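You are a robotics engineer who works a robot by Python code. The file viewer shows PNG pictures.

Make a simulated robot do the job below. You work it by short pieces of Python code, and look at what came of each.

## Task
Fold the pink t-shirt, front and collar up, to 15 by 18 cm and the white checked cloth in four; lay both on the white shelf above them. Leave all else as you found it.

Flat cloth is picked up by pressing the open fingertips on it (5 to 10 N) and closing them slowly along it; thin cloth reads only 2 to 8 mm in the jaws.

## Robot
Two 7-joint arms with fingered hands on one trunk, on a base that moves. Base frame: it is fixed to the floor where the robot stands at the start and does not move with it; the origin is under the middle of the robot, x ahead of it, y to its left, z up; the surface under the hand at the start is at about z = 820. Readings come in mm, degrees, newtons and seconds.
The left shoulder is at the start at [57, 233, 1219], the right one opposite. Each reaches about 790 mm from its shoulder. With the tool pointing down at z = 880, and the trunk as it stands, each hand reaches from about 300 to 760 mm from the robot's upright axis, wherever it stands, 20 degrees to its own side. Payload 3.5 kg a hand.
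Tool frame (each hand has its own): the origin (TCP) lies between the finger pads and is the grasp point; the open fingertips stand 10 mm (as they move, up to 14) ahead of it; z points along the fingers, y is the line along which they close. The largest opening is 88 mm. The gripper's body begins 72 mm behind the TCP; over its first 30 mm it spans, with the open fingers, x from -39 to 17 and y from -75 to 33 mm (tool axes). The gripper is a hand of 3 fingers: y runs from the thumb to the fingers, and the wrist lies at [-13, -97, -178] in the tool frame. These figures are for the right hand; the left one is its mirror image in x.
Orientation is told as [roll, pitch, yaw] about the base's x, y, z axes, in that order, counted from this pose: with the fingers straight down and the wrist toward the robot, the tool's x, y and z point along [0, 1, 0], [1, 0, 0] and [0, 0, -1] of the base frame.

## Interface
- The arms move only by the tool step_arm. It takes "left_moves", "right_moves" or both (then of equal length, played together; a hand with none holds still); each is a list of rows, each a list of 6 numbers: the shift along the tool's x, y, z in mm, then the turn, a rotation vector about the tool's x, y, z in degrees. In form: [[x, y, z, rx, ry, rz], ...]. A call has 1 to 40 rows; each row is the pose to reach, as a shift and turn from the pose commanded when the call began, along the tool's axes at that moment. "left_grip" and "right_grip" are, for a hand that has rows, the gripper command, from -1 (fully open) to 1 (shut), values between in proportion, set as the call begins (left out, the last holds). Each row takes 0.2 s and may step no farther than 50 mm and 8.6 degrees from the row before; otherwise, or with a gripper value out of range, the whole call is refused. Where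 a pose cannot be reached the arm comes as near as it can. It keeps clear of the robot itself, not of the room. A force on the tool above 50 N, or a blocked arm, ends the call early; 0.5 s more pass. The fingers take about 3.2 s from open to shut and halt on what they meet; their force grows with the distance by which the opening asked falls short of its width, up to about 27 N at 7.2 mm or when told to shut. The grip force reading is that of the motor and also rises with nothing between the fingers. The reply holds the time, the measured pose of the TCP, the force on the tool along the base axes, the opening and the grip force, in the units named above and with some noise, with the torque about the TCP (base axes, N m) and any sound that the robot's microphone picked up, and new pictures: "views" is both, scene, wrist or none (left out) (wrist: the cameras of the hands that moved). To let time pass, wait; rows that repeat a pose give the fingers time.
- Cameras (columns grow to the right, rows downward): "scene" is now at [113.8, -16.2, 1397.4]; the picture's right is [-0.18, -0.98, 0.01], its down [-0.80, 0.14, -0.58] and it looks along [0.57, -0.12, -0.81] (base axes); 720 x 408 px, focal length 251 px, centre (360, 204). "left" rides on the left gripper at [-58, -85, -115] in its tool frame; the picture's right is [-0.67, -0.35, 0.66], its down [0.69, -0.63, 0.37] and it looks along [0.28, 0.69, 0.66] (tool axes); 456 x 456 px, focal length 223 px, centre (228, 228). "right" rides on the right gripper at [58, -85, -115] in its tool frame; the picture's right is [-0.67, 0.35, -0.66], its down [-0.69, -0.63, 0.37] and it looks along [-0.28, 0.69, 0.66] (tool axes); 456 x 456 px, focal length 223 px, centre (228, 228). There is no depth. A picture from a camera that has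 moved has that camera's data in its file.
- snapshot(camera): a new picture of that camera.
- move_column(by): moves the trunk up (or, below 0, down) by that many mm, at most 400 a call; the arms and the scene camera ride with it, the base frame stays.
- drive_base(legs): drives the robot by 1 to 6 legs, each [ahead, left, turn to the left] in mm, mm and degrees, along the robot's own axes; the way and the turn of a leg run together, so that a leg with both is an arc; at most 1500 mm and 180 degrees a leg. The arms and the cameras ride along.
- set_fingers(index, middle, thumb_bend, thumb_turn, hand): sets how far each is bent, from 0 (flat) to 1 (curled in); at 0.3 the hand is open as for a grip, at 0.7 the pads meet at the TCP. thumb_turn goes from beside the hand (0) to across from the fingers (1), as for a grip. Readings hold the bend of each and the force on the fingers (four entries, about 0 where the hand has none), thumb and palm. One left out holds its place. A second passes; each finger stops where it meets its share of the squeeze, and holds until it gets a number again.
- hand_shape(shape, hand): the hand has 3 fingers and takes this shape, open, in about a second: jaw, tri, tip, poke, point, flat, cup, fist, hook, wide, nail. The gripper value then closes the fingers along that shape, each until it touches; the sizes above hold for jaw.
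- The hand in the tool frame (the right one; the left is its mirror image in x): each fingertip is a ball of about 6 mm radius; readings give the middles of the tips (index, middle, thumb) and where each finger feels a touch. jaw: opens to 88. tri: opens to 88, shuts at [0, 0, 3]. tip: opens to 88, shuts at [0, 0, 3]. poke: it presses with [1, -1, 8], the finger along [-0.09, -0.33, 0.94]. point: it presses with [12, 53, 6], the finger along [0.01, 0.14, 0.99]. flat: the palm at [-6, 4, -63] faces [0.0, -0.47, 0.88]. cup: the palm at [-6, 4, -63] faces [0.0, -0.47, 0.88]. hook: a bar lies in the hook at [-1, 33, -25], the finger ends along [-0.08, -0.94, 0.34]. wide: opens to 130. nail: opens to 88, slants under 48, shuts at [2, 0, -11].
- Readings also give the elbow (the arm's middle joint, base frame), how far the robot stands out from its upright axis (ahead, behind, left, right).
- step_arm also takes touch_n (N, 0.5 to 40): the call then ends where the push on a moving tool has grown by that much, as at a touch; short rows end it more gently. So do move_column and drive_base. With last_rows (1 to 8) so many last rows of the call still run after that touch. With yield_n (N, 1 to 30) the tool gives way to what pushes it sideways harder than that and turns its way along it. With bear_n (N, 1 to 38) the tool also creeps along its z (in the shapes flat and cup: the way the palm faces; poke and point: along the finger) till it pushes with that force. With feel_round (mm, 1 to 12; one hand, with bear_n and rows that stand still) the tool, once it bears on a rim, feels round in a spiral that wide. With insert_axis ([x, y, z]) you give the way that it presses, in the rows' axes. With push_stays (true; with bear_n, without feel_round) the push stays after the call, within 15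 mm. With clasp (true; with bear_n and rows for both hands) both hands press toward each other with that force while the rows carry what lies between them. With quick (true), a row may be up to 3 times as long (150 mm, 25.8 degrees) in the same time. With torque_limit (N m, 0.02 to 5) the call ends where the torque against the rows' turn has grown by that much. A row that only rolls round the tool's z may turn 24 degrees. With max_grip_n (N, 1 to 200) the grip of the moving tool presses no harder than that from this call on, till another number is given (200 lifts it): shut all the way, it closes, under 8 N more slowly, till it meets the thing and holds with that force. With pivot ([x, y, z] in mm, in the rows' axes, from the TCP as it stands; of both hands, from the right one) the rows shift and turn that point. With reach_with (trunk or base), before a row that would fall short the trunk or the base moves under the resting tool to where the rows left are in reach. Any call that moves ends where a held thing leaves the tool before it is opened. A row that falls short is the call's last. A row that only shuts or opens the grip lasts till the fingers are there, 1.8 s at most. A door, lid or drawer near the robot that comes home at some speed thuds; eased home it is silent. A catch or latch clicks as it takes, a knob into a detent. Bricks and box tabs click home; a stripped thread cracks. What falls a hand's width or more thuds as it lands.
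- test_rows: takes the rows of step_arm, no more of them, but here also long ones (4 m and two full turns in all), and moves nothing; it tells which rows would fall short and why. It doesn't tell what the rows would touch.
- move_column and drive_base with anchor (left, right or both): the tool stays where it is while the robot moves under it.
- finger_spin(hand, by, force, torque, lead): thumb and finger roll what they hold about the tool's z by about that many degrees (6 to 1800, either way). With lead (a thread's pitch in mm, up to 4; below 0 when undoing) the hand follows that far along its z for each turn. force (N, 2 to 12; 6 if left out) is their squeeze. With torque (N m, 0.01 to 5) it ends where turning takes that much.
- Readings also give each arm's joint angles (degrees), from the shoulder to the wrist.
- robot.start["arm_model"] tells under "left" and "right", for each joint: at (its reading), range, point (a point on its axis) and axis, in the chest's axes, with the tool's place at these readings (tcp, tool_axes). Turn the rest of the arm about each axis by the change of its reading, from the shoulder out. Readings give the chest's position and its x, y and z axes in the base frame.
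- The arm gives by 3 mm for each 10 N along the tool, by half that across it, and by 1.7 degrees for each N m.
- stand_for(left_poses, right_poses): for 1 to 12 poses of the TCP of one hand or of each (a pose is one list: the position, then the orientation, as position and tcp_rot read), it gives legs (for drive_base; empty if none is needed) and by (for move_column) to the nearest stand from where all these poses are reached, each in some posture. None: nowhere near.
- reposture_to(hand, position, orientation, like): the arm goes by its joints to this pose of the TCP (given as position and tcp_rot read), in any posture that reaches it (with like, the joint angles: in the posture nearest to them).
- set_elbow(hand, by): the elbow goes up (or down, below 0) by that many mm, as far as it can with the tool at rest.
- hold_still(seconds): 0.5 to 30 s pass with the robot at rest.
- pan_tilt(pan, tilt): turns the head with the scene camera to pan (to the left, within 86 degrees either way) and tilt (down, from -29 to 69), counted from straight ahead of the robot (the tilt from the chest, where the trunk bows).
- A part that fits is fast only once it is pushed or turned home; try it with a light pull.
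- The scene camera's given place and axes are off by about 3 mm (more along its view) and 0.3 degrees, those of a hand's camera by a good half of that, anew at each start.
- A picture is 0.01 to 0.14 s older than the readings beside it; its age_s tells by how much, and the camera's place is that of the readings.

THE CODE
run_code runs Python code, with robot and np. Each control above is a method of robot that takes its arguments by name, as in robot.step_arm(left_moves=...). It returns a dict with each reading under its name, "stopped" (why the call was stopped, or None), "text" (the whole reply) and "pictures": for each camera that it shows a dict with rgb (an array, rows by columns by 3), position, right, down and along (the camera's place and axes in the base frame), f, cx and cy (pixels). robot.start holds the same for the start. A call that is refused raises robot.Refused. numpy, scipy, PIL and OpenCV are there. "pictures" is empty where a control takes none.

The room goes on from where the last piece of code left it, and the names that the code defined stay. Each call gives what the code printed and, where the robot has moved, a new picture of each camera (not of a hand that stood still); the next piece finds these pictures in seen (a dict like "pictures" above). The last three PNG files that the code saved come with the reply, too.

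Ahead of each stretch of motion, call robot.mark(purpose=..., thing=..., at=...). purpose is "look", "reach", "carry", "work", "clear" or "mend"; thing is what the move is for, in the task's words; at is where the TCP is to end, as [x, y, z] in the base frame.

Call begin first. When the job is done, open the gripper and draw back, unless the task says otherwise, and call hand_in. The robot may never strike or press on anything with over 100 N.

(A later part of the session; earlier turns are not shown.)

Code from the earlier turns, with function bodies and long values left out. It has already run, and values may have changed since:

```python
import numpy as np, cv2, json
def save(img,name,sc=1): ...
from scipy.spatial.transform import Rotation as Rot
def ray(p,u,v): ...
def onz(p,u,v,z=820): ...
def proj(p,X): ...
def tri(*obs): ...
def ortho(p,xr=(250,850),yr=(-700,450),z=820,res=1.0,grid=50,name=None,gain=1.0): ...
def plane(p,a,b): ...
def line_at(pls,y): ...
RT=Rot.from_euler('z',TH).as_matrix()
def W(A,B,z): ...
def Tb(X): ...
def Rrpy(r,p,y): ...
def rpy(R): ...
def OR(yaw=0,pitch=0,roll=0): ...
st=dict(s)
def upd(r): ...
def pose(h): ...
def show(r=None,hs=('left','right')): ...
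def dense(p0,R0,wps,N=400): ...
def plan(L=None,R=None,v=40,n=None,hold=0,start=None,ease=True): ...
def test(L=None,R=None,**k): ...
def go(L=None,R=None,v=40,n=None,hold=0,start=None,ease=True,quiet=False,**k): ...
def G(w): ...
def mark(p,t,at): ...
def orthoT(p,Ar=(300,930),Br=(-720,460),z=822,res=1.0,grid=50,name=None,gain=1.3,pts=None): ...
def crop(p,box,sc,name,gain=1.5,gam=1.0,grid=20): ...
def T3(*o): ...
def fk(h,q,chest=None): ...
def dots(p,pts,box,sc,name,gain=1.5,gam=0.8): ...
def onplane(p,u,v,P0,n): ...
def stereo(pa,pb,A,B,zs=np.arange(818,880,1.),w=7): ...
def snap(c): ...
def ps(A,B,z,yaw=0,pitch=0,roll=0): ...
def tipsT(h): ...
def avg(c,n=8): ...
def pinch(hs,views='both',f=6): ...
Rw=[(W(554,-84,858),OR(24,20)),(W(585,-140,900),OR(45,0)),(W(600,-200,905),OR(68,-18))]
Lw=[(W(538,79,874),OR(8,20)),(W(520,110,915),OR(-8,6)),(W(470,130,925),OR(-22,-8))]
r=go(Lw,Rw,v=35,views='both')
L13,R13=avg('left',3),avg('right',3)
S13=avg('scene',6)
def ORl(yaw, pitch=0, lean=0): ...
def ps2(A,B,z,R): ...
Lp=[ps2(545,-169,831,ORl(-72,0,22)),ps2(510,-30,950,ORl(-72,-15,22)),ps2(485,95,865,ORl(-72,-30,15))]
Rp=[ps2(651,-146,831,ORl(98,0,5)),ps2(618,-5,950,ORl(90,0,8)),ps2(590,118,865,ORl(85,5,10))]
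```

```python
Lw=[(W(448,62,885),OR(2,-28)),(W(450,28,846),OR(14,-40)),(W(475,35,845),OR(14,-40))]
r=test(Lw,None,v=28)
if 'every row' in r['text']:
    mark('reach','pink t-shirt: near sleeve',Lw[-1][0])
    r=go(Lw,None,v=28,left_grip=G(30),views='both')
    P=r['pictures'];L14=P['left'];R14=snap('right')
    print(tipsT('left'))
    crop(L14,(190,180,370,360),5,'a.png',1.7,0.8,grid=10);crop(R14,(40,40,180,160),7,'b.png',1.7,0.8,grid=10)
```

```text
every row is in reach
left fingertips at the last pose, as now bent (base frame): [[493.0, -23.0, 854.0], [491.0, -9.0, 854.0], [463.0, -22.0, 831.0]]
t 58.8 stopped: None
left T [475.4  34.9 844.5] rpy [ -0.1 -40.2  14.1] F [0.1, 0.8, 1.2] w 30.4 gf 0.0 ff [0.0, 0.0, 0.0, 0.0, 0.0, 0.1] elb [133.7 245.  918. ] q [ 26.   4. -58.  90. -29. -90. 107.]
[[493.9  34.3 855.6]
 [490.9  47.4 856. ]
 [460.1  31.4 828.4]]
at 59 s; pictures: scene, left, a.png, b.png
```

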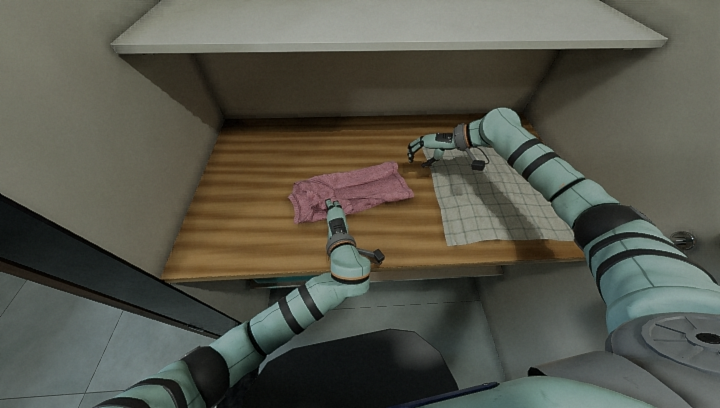

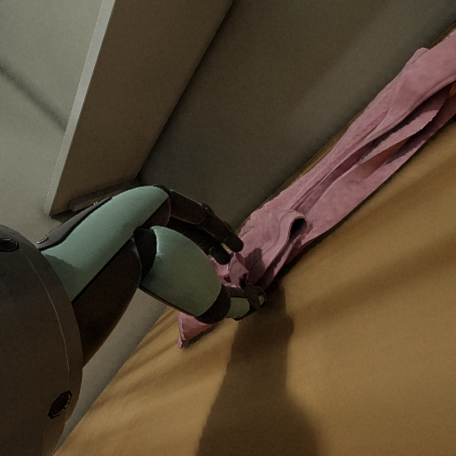

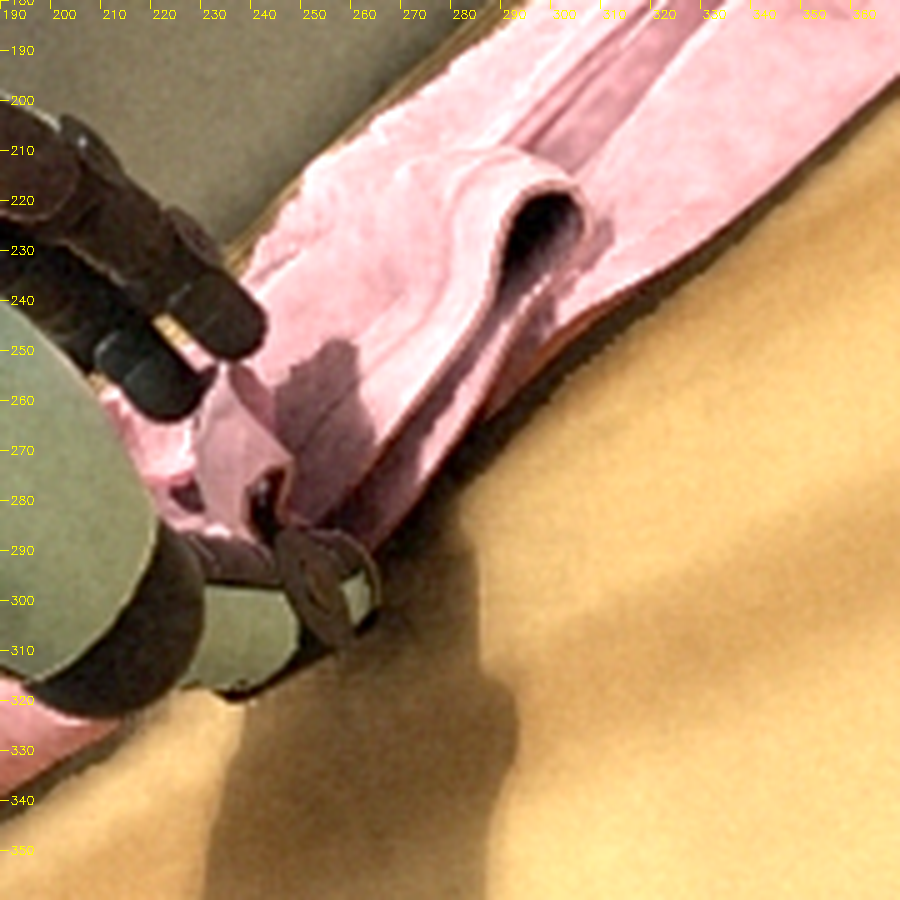

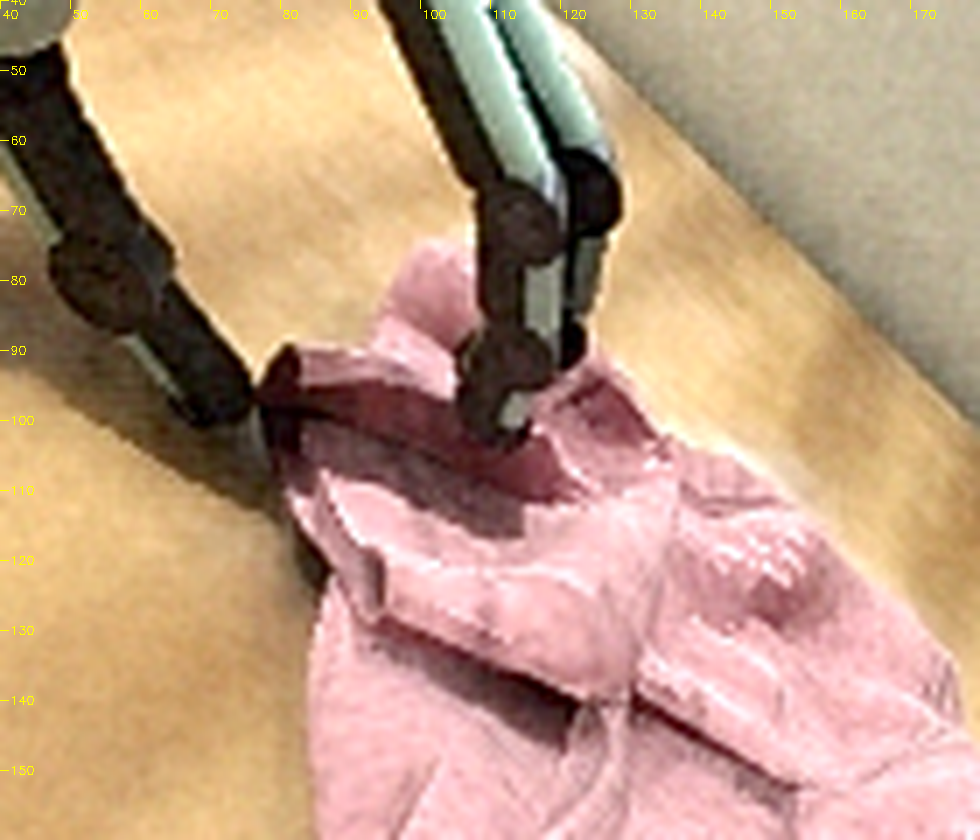

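```python
r=go([(W(479,38,844),OR(14,-40))],None,n=2,hold=3,left_grip=1,views='none')
mark('work','pink t-shirt: turn the near sleeve in',W(580,60,856))
r=go([(W(486,40,868),OR(12,-32)),(W(512,45,888),OR(10,-18))],None,v=20,views='both')
P=r['pictures'];L14=P['left'];R14=snap('right')
crop(L14,(170,150,400,380),4,'a.png',1.7,0.8,grid=10);crop(R14,(60,20,200,180),6,'b.png',1.7,0.8,grid=10)
```

```text
t 60.2 stopped: None
left T [479.   37.7 843.8] rpy [  0.2 -39.7  13.9] F [-1.2, 0.4, 1.9] w 0.0 gf 0.2 ff [0.0, 0.1, 0.0, 0.0, 0.1, 0.0] elb [135.6 246.2 918. ] q [ 26.   5. -58.  90. -28. -89. 106.]
t 62.0 stopped: None
left T [511.7  44.7 888.6] rpy [ -0.  -18.3   9.9] F [-0.4, 0.5, 0.6] w 0.0 gf 26.8 ff [0.0, 0.0, 0.0, 0.0, 0.0, 0.0] elb [172.7 230.4 938. ] q [ 33.   1. -40.  96.   4. -96.  82.]
at 62 s; pictures: scene, left, a.png, b.png
```

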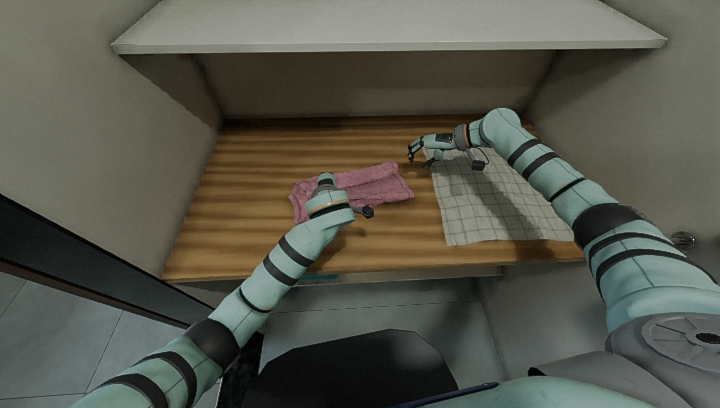

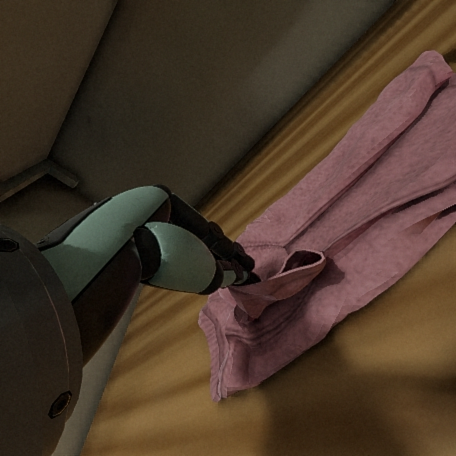

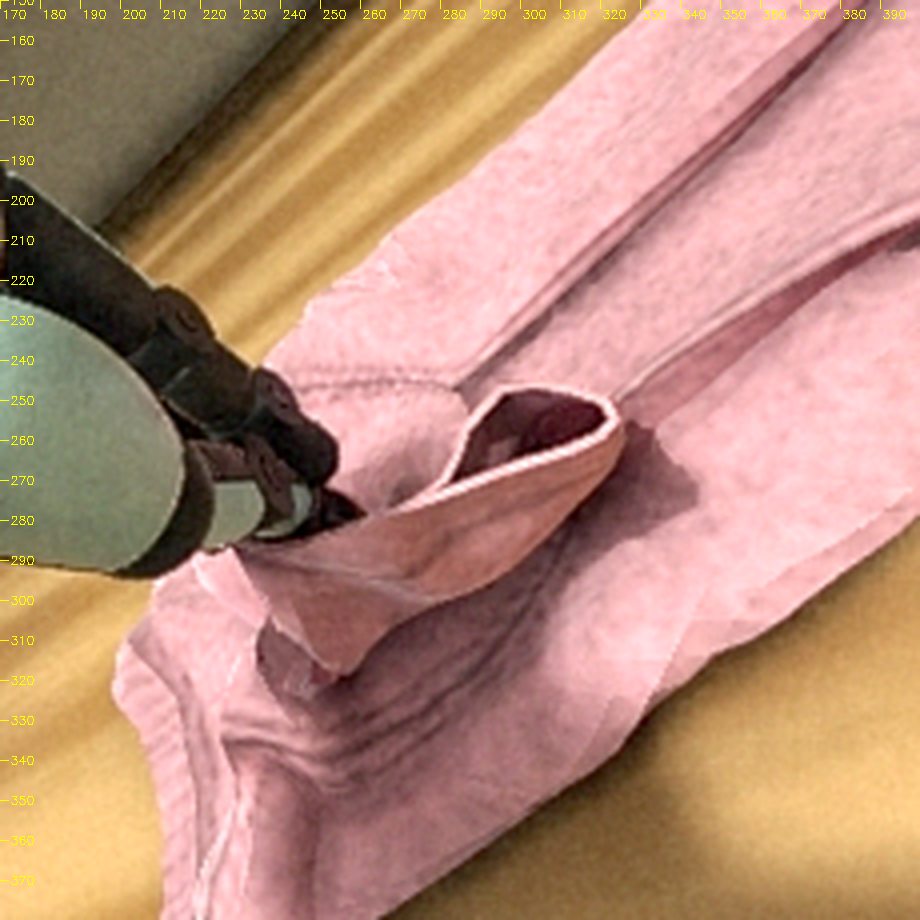

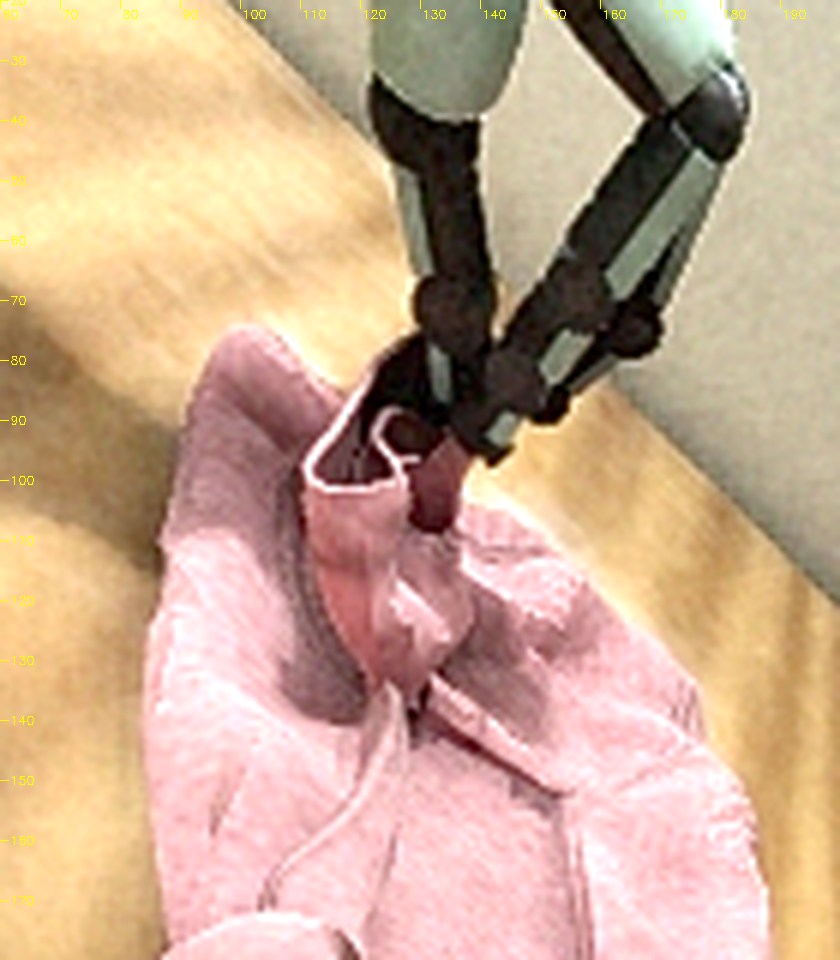

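```python
r=go([(W(548,55,884),OR(8,0)),(W(575,64,859),OR(4,18))],None,v=22,views='both')
L15=r['pictures']['left'];S15=r['pictures']['scene']
orthoT(L15,(420,680),(-120,180),z=838,res=0.35,name='a.png',gain=1.7)
orthoT(S15,(400,700),(-220,200),z=836,res=0.45,name='c.png',gain=1.5)
```

```text
t 67.6 stopped: None
left T [575.7  64.6 859.1] rpy [-0.2 18.   4.1] F [-0.4, -1.2, 1.1] w 0.0 gf 26.5 ff [0.1, 0.0, 0.1, 0.0, 0.1, 0.0] elb [ 288.1  224.6 1052. ] q [ 63.   4. -34.  52.  55. -98.  69.]
at 68 s; pictures: scene, left, a.png, c.png
```

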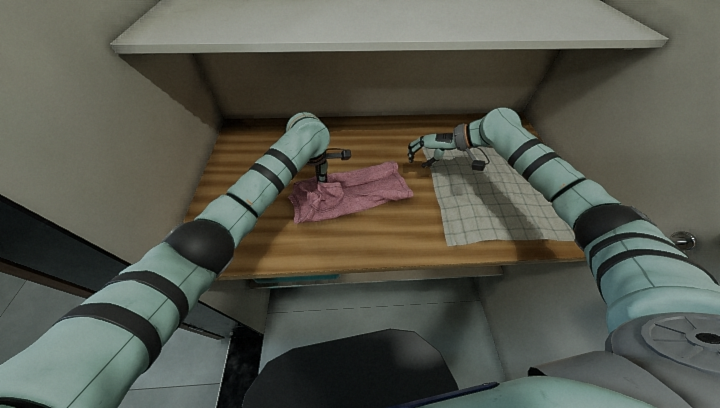

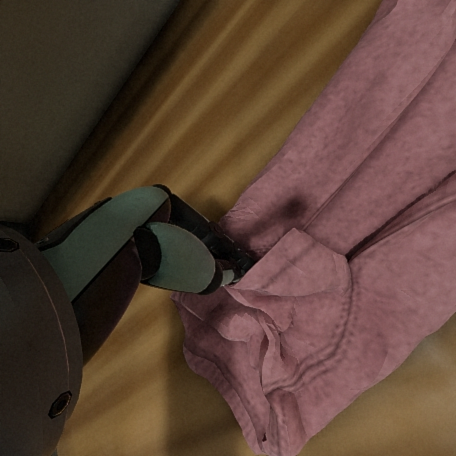

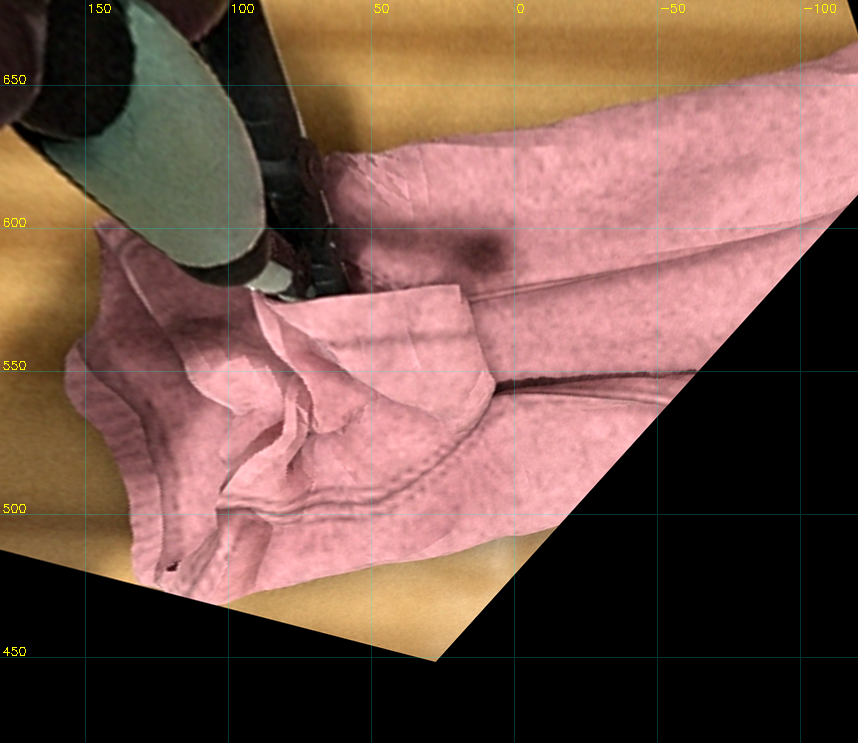

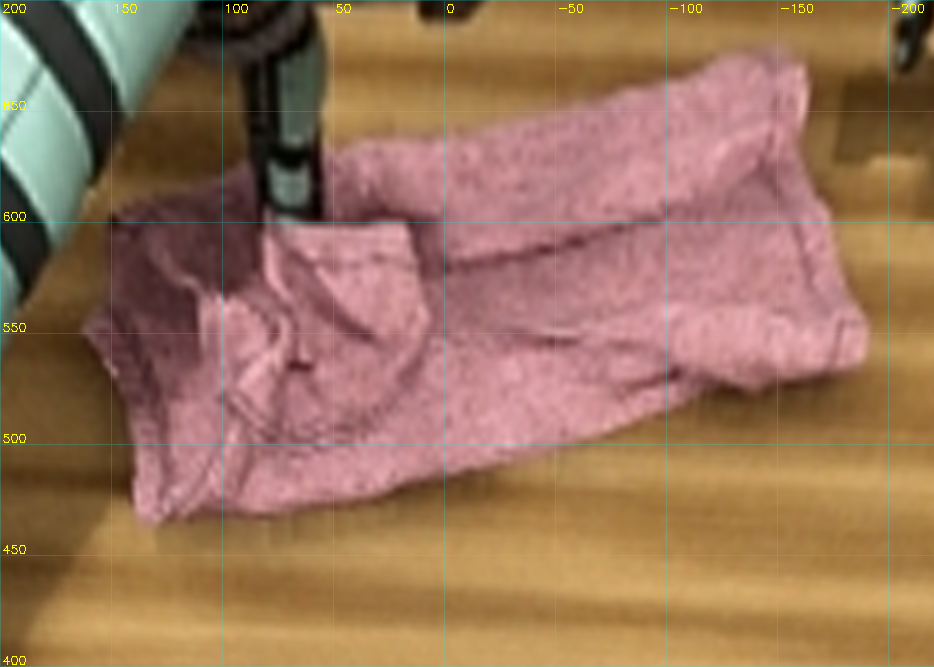

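```python
mark('clear','pink t-shirt: near sleeve',W(470,10,925))
r=go([(W(582,65,861),OR(4,17))],None,n=2,hold=1,left_grip=G(26),views='none',quiet=True)
Lw=[(W(597,66,868),OR(4,12)),(W(585,60,910),OR(-5,5)),(W(470,10,925),ORl(-42,0,12))]
r=go(Lw,None,v=35,views='none')
mark('reach','pink t-shirt: hem corners',W(580,-60,925))
r=upd(robot.drive_base(legs=[[101,-82,0]]));show(r);print(st['robot x, y, heading'],st['stands out'])
S16=avg('scene',4);L16=snap('left');R16=snap('right')
orthoT(S16,(400,720),(-260,220),z=834,res=0.42,name='a.png',gain=1.5)
```

```text
t 71.7 stopped: None
left T [469.1  10.8 924.5] rpy [  8.3  -8.8 -42.9] F [1.1, 1.3, 1.2] w 26.7 gf 0.0 ff [0.0, 0.0, 0.0, 0.0, 0.0, 0.0] elb [233.2 325.  999. ] q [ 47.  21. -48. 107.  50. -84.  44.]
t 73.6 stopped: None
left T [577.6 -60.1 925. ] rpy [  8.2  -8.8 -42.9] F [0.2, 1.3, 0.4] w 26.7 gf 0.1 ff [0.0, 0.0, 0.0, 0.0, 0.0, 0.0] elb [342.1 254.  999. ] q [ 47.  21. -48. 108.  50. -85.  44.]
right T [ 709.9 -270.7  904.2] rpy [  0.3 -18.3  67.8] F [0.2, -1.2, -1.9] w 26.2 gf 0.1 ff [0.0, 0.0, 0.0, 0.0, 0.1, 0.0] elb [ 384.9 -481.9 1060. ] q [ 41.  51. -28.  70. 125. -68. -45.]
[104.0, -79.4, 0.2] [610.0, 250.0, 360.0, 520.0]
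at 74 s; pictures: scene, right, left, a.png
```

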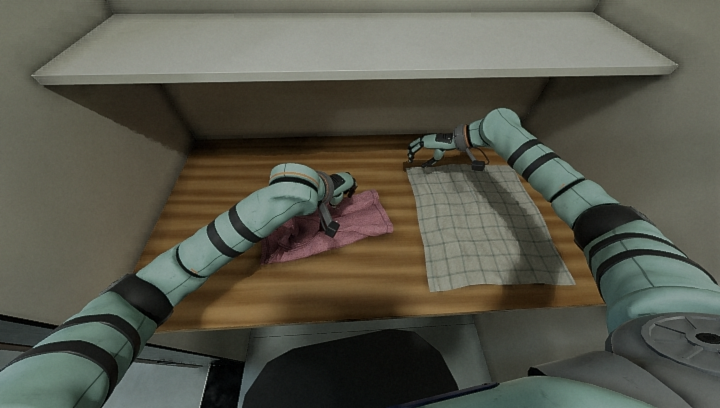

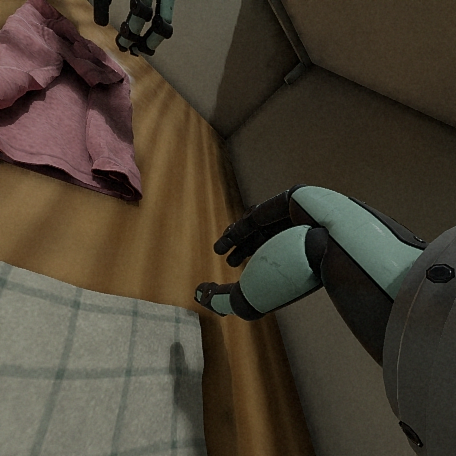

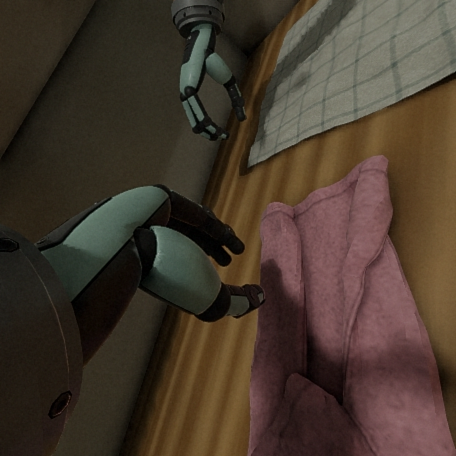

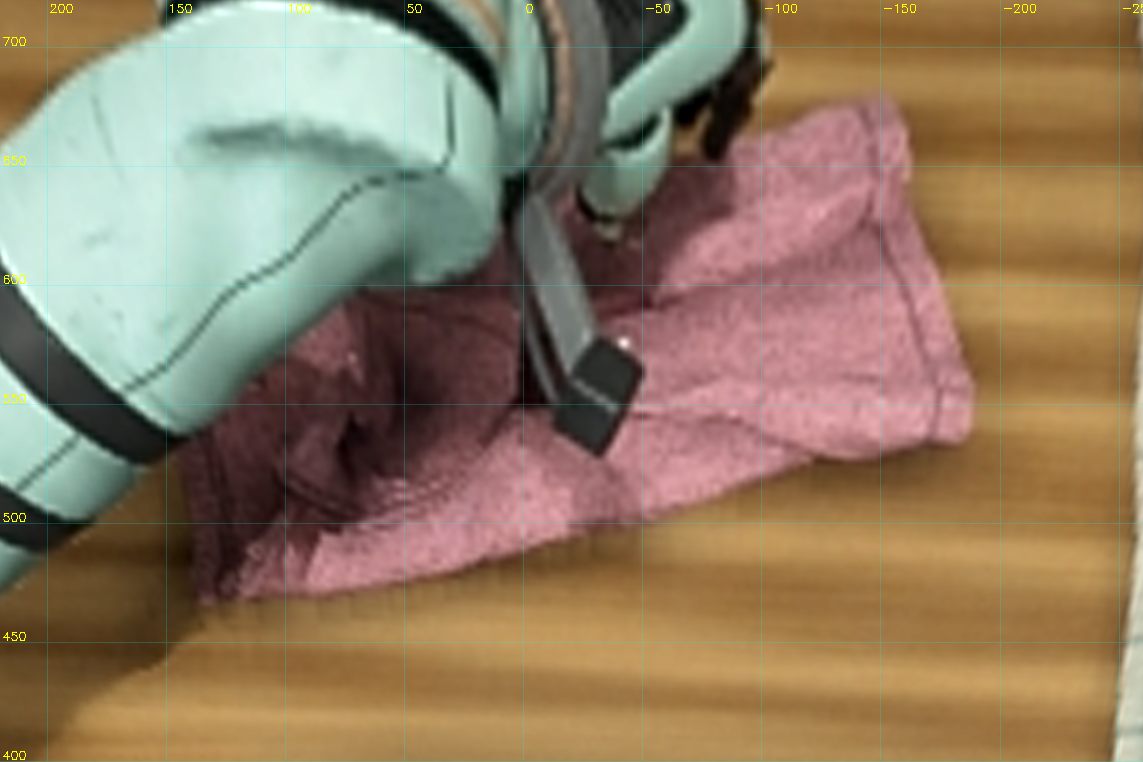

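```python
Lw=[(W(550,-150,885),ORl(-66,-2,15)),(W(545,-169,860),ORl(-72,-3,15)),(W(545,-169,835),ORl(-72,-3,15))]
Rw=[(W(668,-180,885),ORl(92,-5,0)),(W(652,-146,862),ORl(102,0,0)),(W(652,-146,835),ORl(102,0,0))]
r=test(Lw,Rw,v=30)
Lf=[(W(536,-140,885),ORl(-72,-8,15)),(W(512,-45,918),ORl(-72,-20,15)),(W(490,45,890),ORl(-72,-32,15)),(W(485,70,865),ORl(-72,-38,15))]
Rf=[(W(644,-116,885),ORl(102,2,0)),(W(622,-20,918),ORl(100,6,3)),(W(600,72,890),ORl(98,10,6)),(W(595,97,865),ORl(96,12,8))]
r=test(Lw+Lf,Rw+Rf,v=35)
```

```text
every row is in reach
left fingertips at the last pose, as now bent (base frame): [[522.0, -251.0, 832.0], [536.0, -248.0, 837.0], [520.0, -211.0, 830.0]]
right fingertips at the last pose, as now bent (base frame): [[624.0, -202.0, 832.0], [638.0, -201.0, 832.0], [632.0, -238.0, 833.0]]
every row is in reach
left fingertips at the last pose, as now bent (base frame): [[487.0, -4.0, 873.0], [500.0, -1.0, 877.0], [491.0, 27.0, 850.0]]
right fingertips at the last pose, as now bent (base frame): [[598.0, 45.0, 857.0], [612.0, 45.0, 859.0], [601.0, 10.0, 867.0]]
at 74 s; pictures: scene
```

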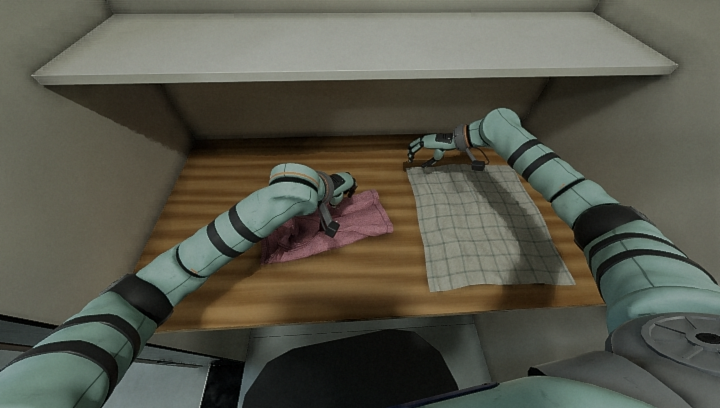

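```python
Lw=[(W(550,-150,885),ORl(-66,0,14)),(W(545,-169,860),ORl(-72,0,13)),(W(545,-169,835),ORl(-72,0,13))]
mark('reach','pink t-shirt: hem corners',W(652,-146,832))
r=go(Lw,Rw,v=30,left_grip=G(32),right_grip=G(32),views='both')
P=r['pictures'];L17,R17=P['left'],P['right']
print(tipsT('left'),tipsT('right'))
crop(L17,(170,160,370,360),4,'a.png',1.7,0.8);crop(R17,(100,160,300,360),4,'b.png',1.7,0.8)
```

```text
t 76.5 stopped: None
left T [ 546.  -169.   835.2] rpy [ 12.3  -3.9 -72.3] F [-1.6, -0.9, 2.7] w 30.1 gf 0.1 ff [0.1, 0.1, 0.0, 0.0, 0.1, 0.0] elb [ 360.1  185.6 1002. ] q [ 53.  10. -62.  85.  54. -62.  11.]
right T [ 651.6 -146.1  835.1] rpy [ -0.1   0.  102. ] F [0.6, 0.3, -0.6] w 32.9 gf 0.1 ff [0.0, 0.0, 0.0, 0.0, 0.1, 0.1] elb [ 437.2 -385.3 1053. ] q [ 54.  34. -45.  63. 117. -86. -48.]
[[ 548.9 -191.4  830.2]
 [ 561.8 -186.8  836.3]
 [ 539.5 -147.7  830.3]] [[ 642.7 -125.3  832.9]
 [ 656.9 -121.9  832.2]
 [ 656.3 -168.5  833.4]]
at 77 s; pictures: scene, right, left, a.png, b.png
```

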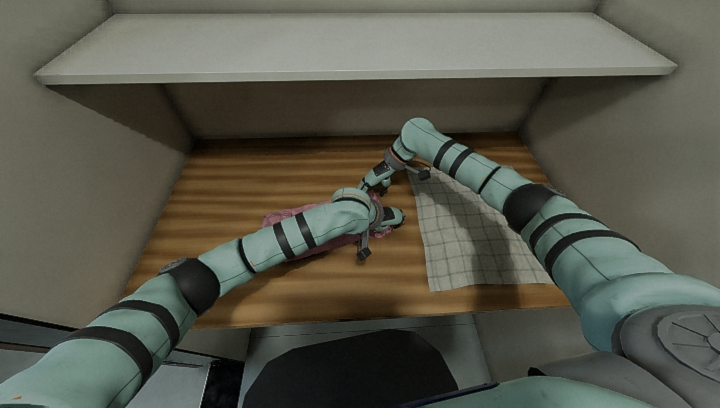

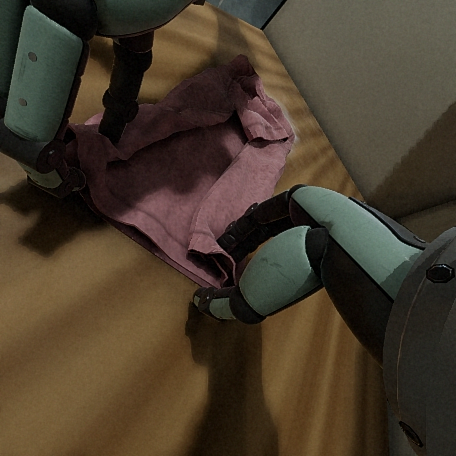

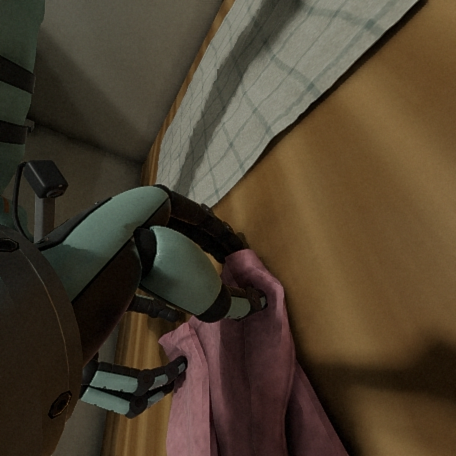

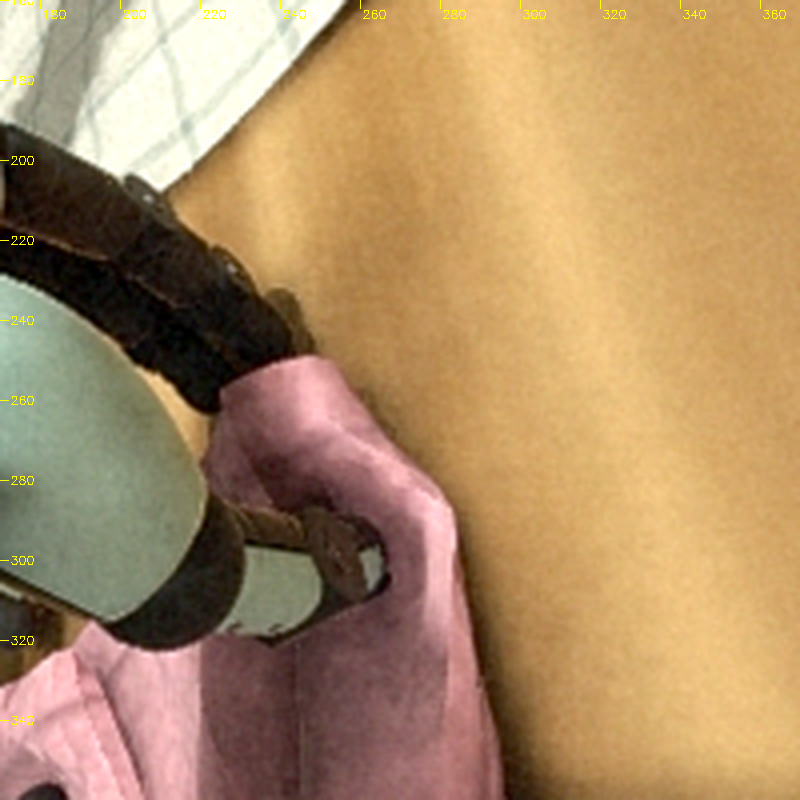

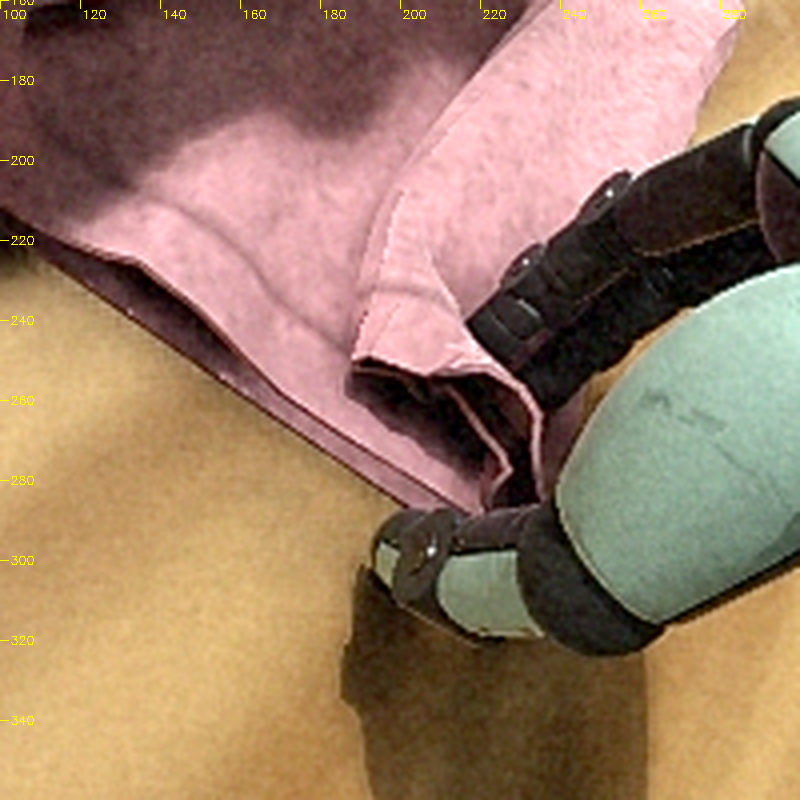

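```python
r=pinch(['left','right'])
P=r['pictures'];L17,R17=P['left'],P['right']
crop(L17,(170,160,370,360),4,'a.png',1.7,0.8);crop(R17,(60,40,320,340),3.2,'b.png',1.7,0.8)
orthoT(P['scene'],(400,720),(-260,220),z=834,res=0.5,name='c.png',gain=1.5)
```

```text
t 77.5 stopped: None
left T [ 545.6 -169.   833.8] rpy [ 12.4  -3.9 -72.4] F [-0.7, 0.7, 5.1] w 32.9 gf 0.2 ff [0.1, 0.0, 0.0, 0.1, 0.0, 0.0] elb [ 360.2  184.6 1002. ] q [ 53.   9. -62.  85.  54. -62.  11.]
right T [ 651.4 -145.   833.2] rpy [ -0.2  -0.3 102.1] F [-0.1, 0.2, 5.1] w 32.9 gf 0.0 ff [0.0, 0.1, 0.0, 0.0, 0.1, 0.0] elb [ 437.  -383.3 1052. ] q [ 54.  34. -45.  62. 117. -85. -49.]
t 80.2 stopped: None
left T [ 546.1 -168.9  833.5] rpy [ 12.4  -3.9 -72.4] F [1.3, 1.0, 5.8] w 0.0 gf 27.2 ff [0.0, 0.0, 0.0, 0.1, 0.0, 0.0] elb [ 360.2  184.6 1002. ] q [ 53.   9. -62.  84.  54. -62.  11.]
right T [ 651.  -144.9  833. ] rpy [ -0.2   0.  102.1] F [0.0, 0.1, 6.4] w 0.0 gf 27.0 ff [0.0, 0.0, 0.0, 0.0, 0.0, 0.0] elb [ 437.  -383.3 1052. ] q [ 54.  34. -45.  62. 117. -85. -49.]
at 80 s; pictures: scene, right, left, a.png, b.png, c.png
```

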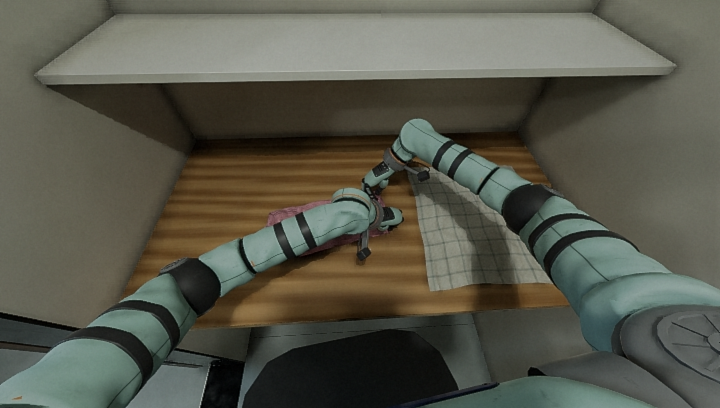

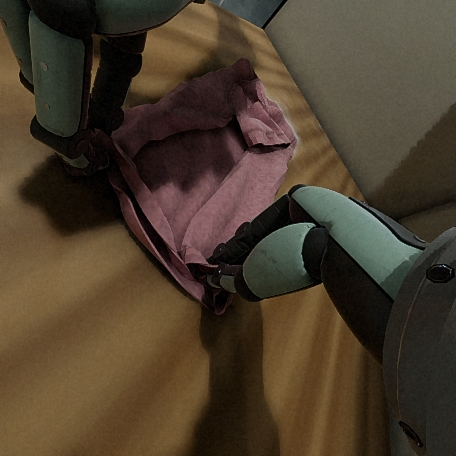

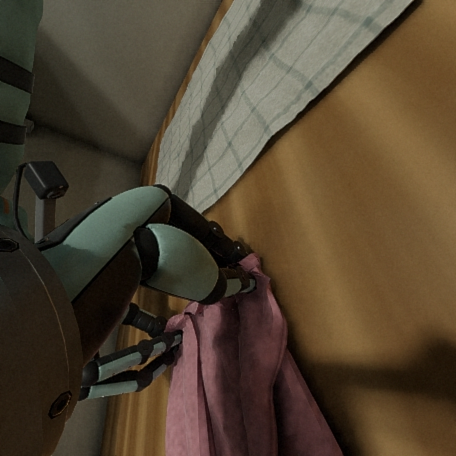

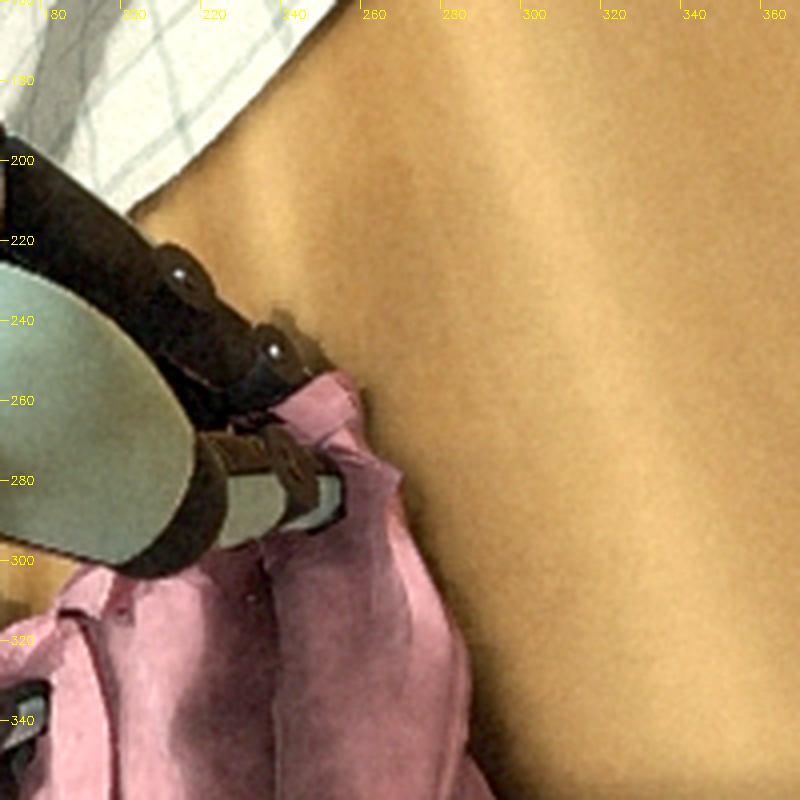

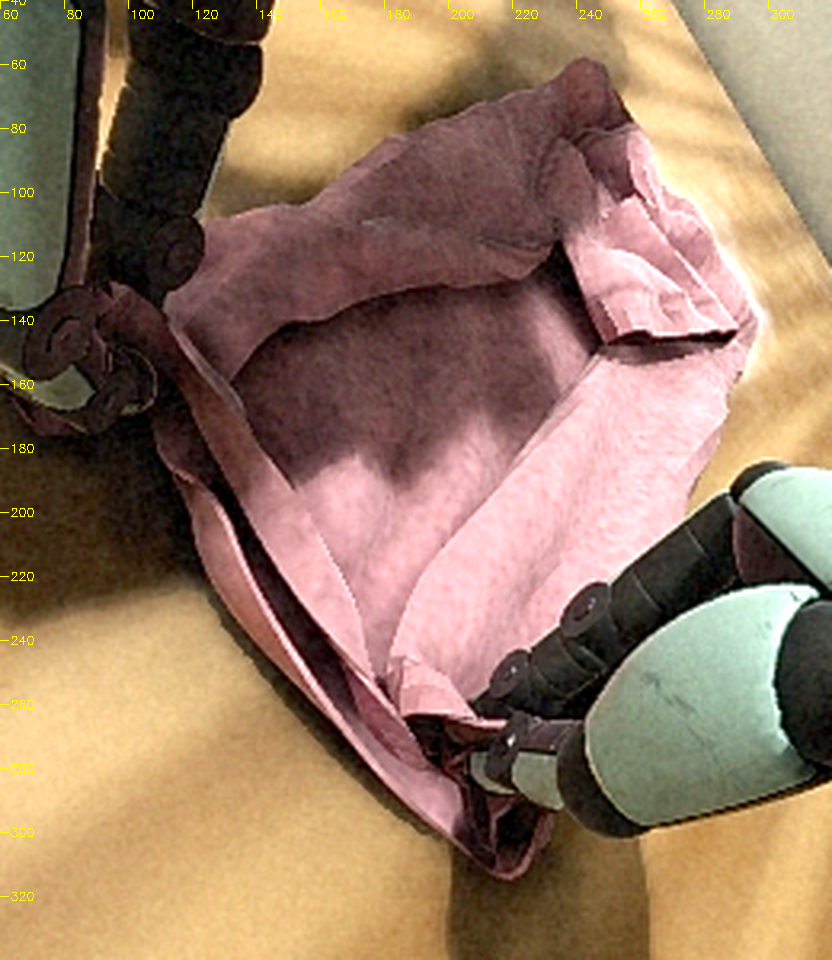

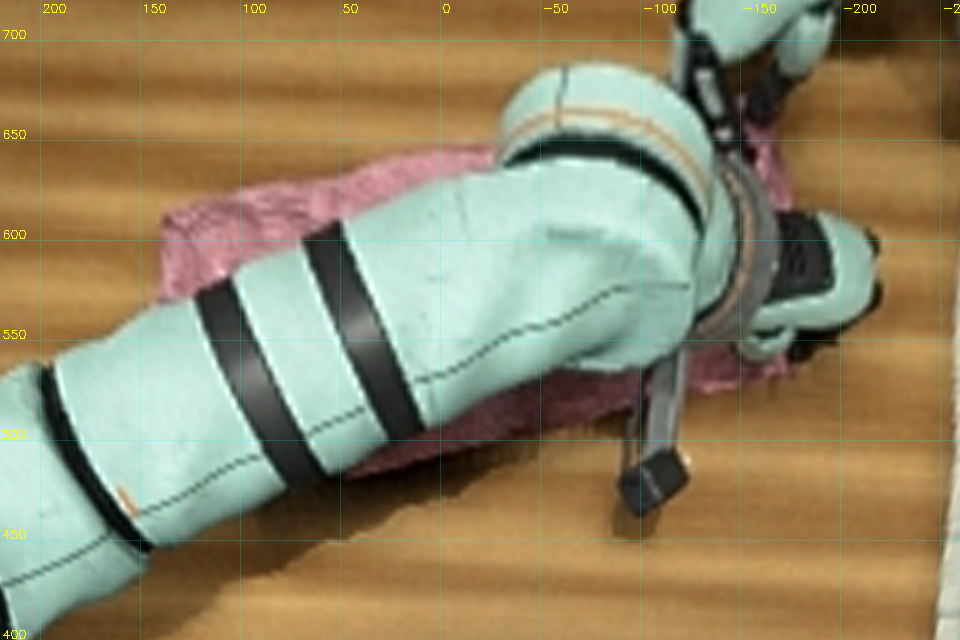

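```python
Lf=[(W(539,-143,882),ORl(-72,-6,13)),(W(516,-48,916),ORl(-72,-18,13)),(W(496,42,893),ORl(-72,-30,13)),(W(491,66,866),ORl(-72,-36,13))]
Rf=[(W(645,-118,882),ORl(102,2,0)),(W(623,-23,916),ORl(100,6,3)),(W(603,68,893),ORl(98,10,6)),(W(599,92,868),ORl(96,12,8))]
r=test(Lf,Rf,v=24)
if 'every row' in r['text']:
    mark('work','pink t-shirt: fold the hem up to the shoulders',Rf[-1][0])
    r=go(Lf,Rf,v=24,views='both')
    P=r['pictures'];L18,R18=P['left'],P['right'];S18=P['scene']
    orthoT(S18,(400,700),(-140,220),z=840,res=0.35,name='c.png',gain=1.5)
    crop(L18,(150,60,456,400),2.8,'a.png',1.7,0.8);crop(R18,(0,60,330,456),2.5,'b.png',1.7,0.8)
```

```text
every row is in reach
left fingertips at the last pose, as now bent (base frame): [[491.0, 5.0, 861.0], [505.0, 8.0, 864.0], [497.0, 14.0, 856.0]]
right fingertips at the last pose, as now bent (base frame): [[601.0, 21.0, 862.0], [616.0, 22.0, 863.0], [608.0, 17.0, 864.0]]
t 84.5 stopped: None
left T [490.9  65.9 863.6] rpy [ 16.1 -39.2 -81.7] F [-2.1, 0.6, 0.4] w 0.0 gf 26.4 ff [0.1, 0.0, 0.0, 0.0, 0.0, 0.0] elb [180.9 385.3 990. ] q [ 17.  47. -37. 105. 131. -40. -85.]
right T [599.7  91.9 864.2] rpy [-8.  12.8 94.2] F [-1.1, -1.1, -1.2] w 0.0 gf 27.5 ff [0.1, 0.1, 0.0, 0.1, 0.1, 0.0] elb [ 457.3 -219.9 1086. ] q [ 72.   8. -62.  59.  88. -74. -11.]
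at 85 s; pictures: scene, right, left, c.png, a.png, b.png
```

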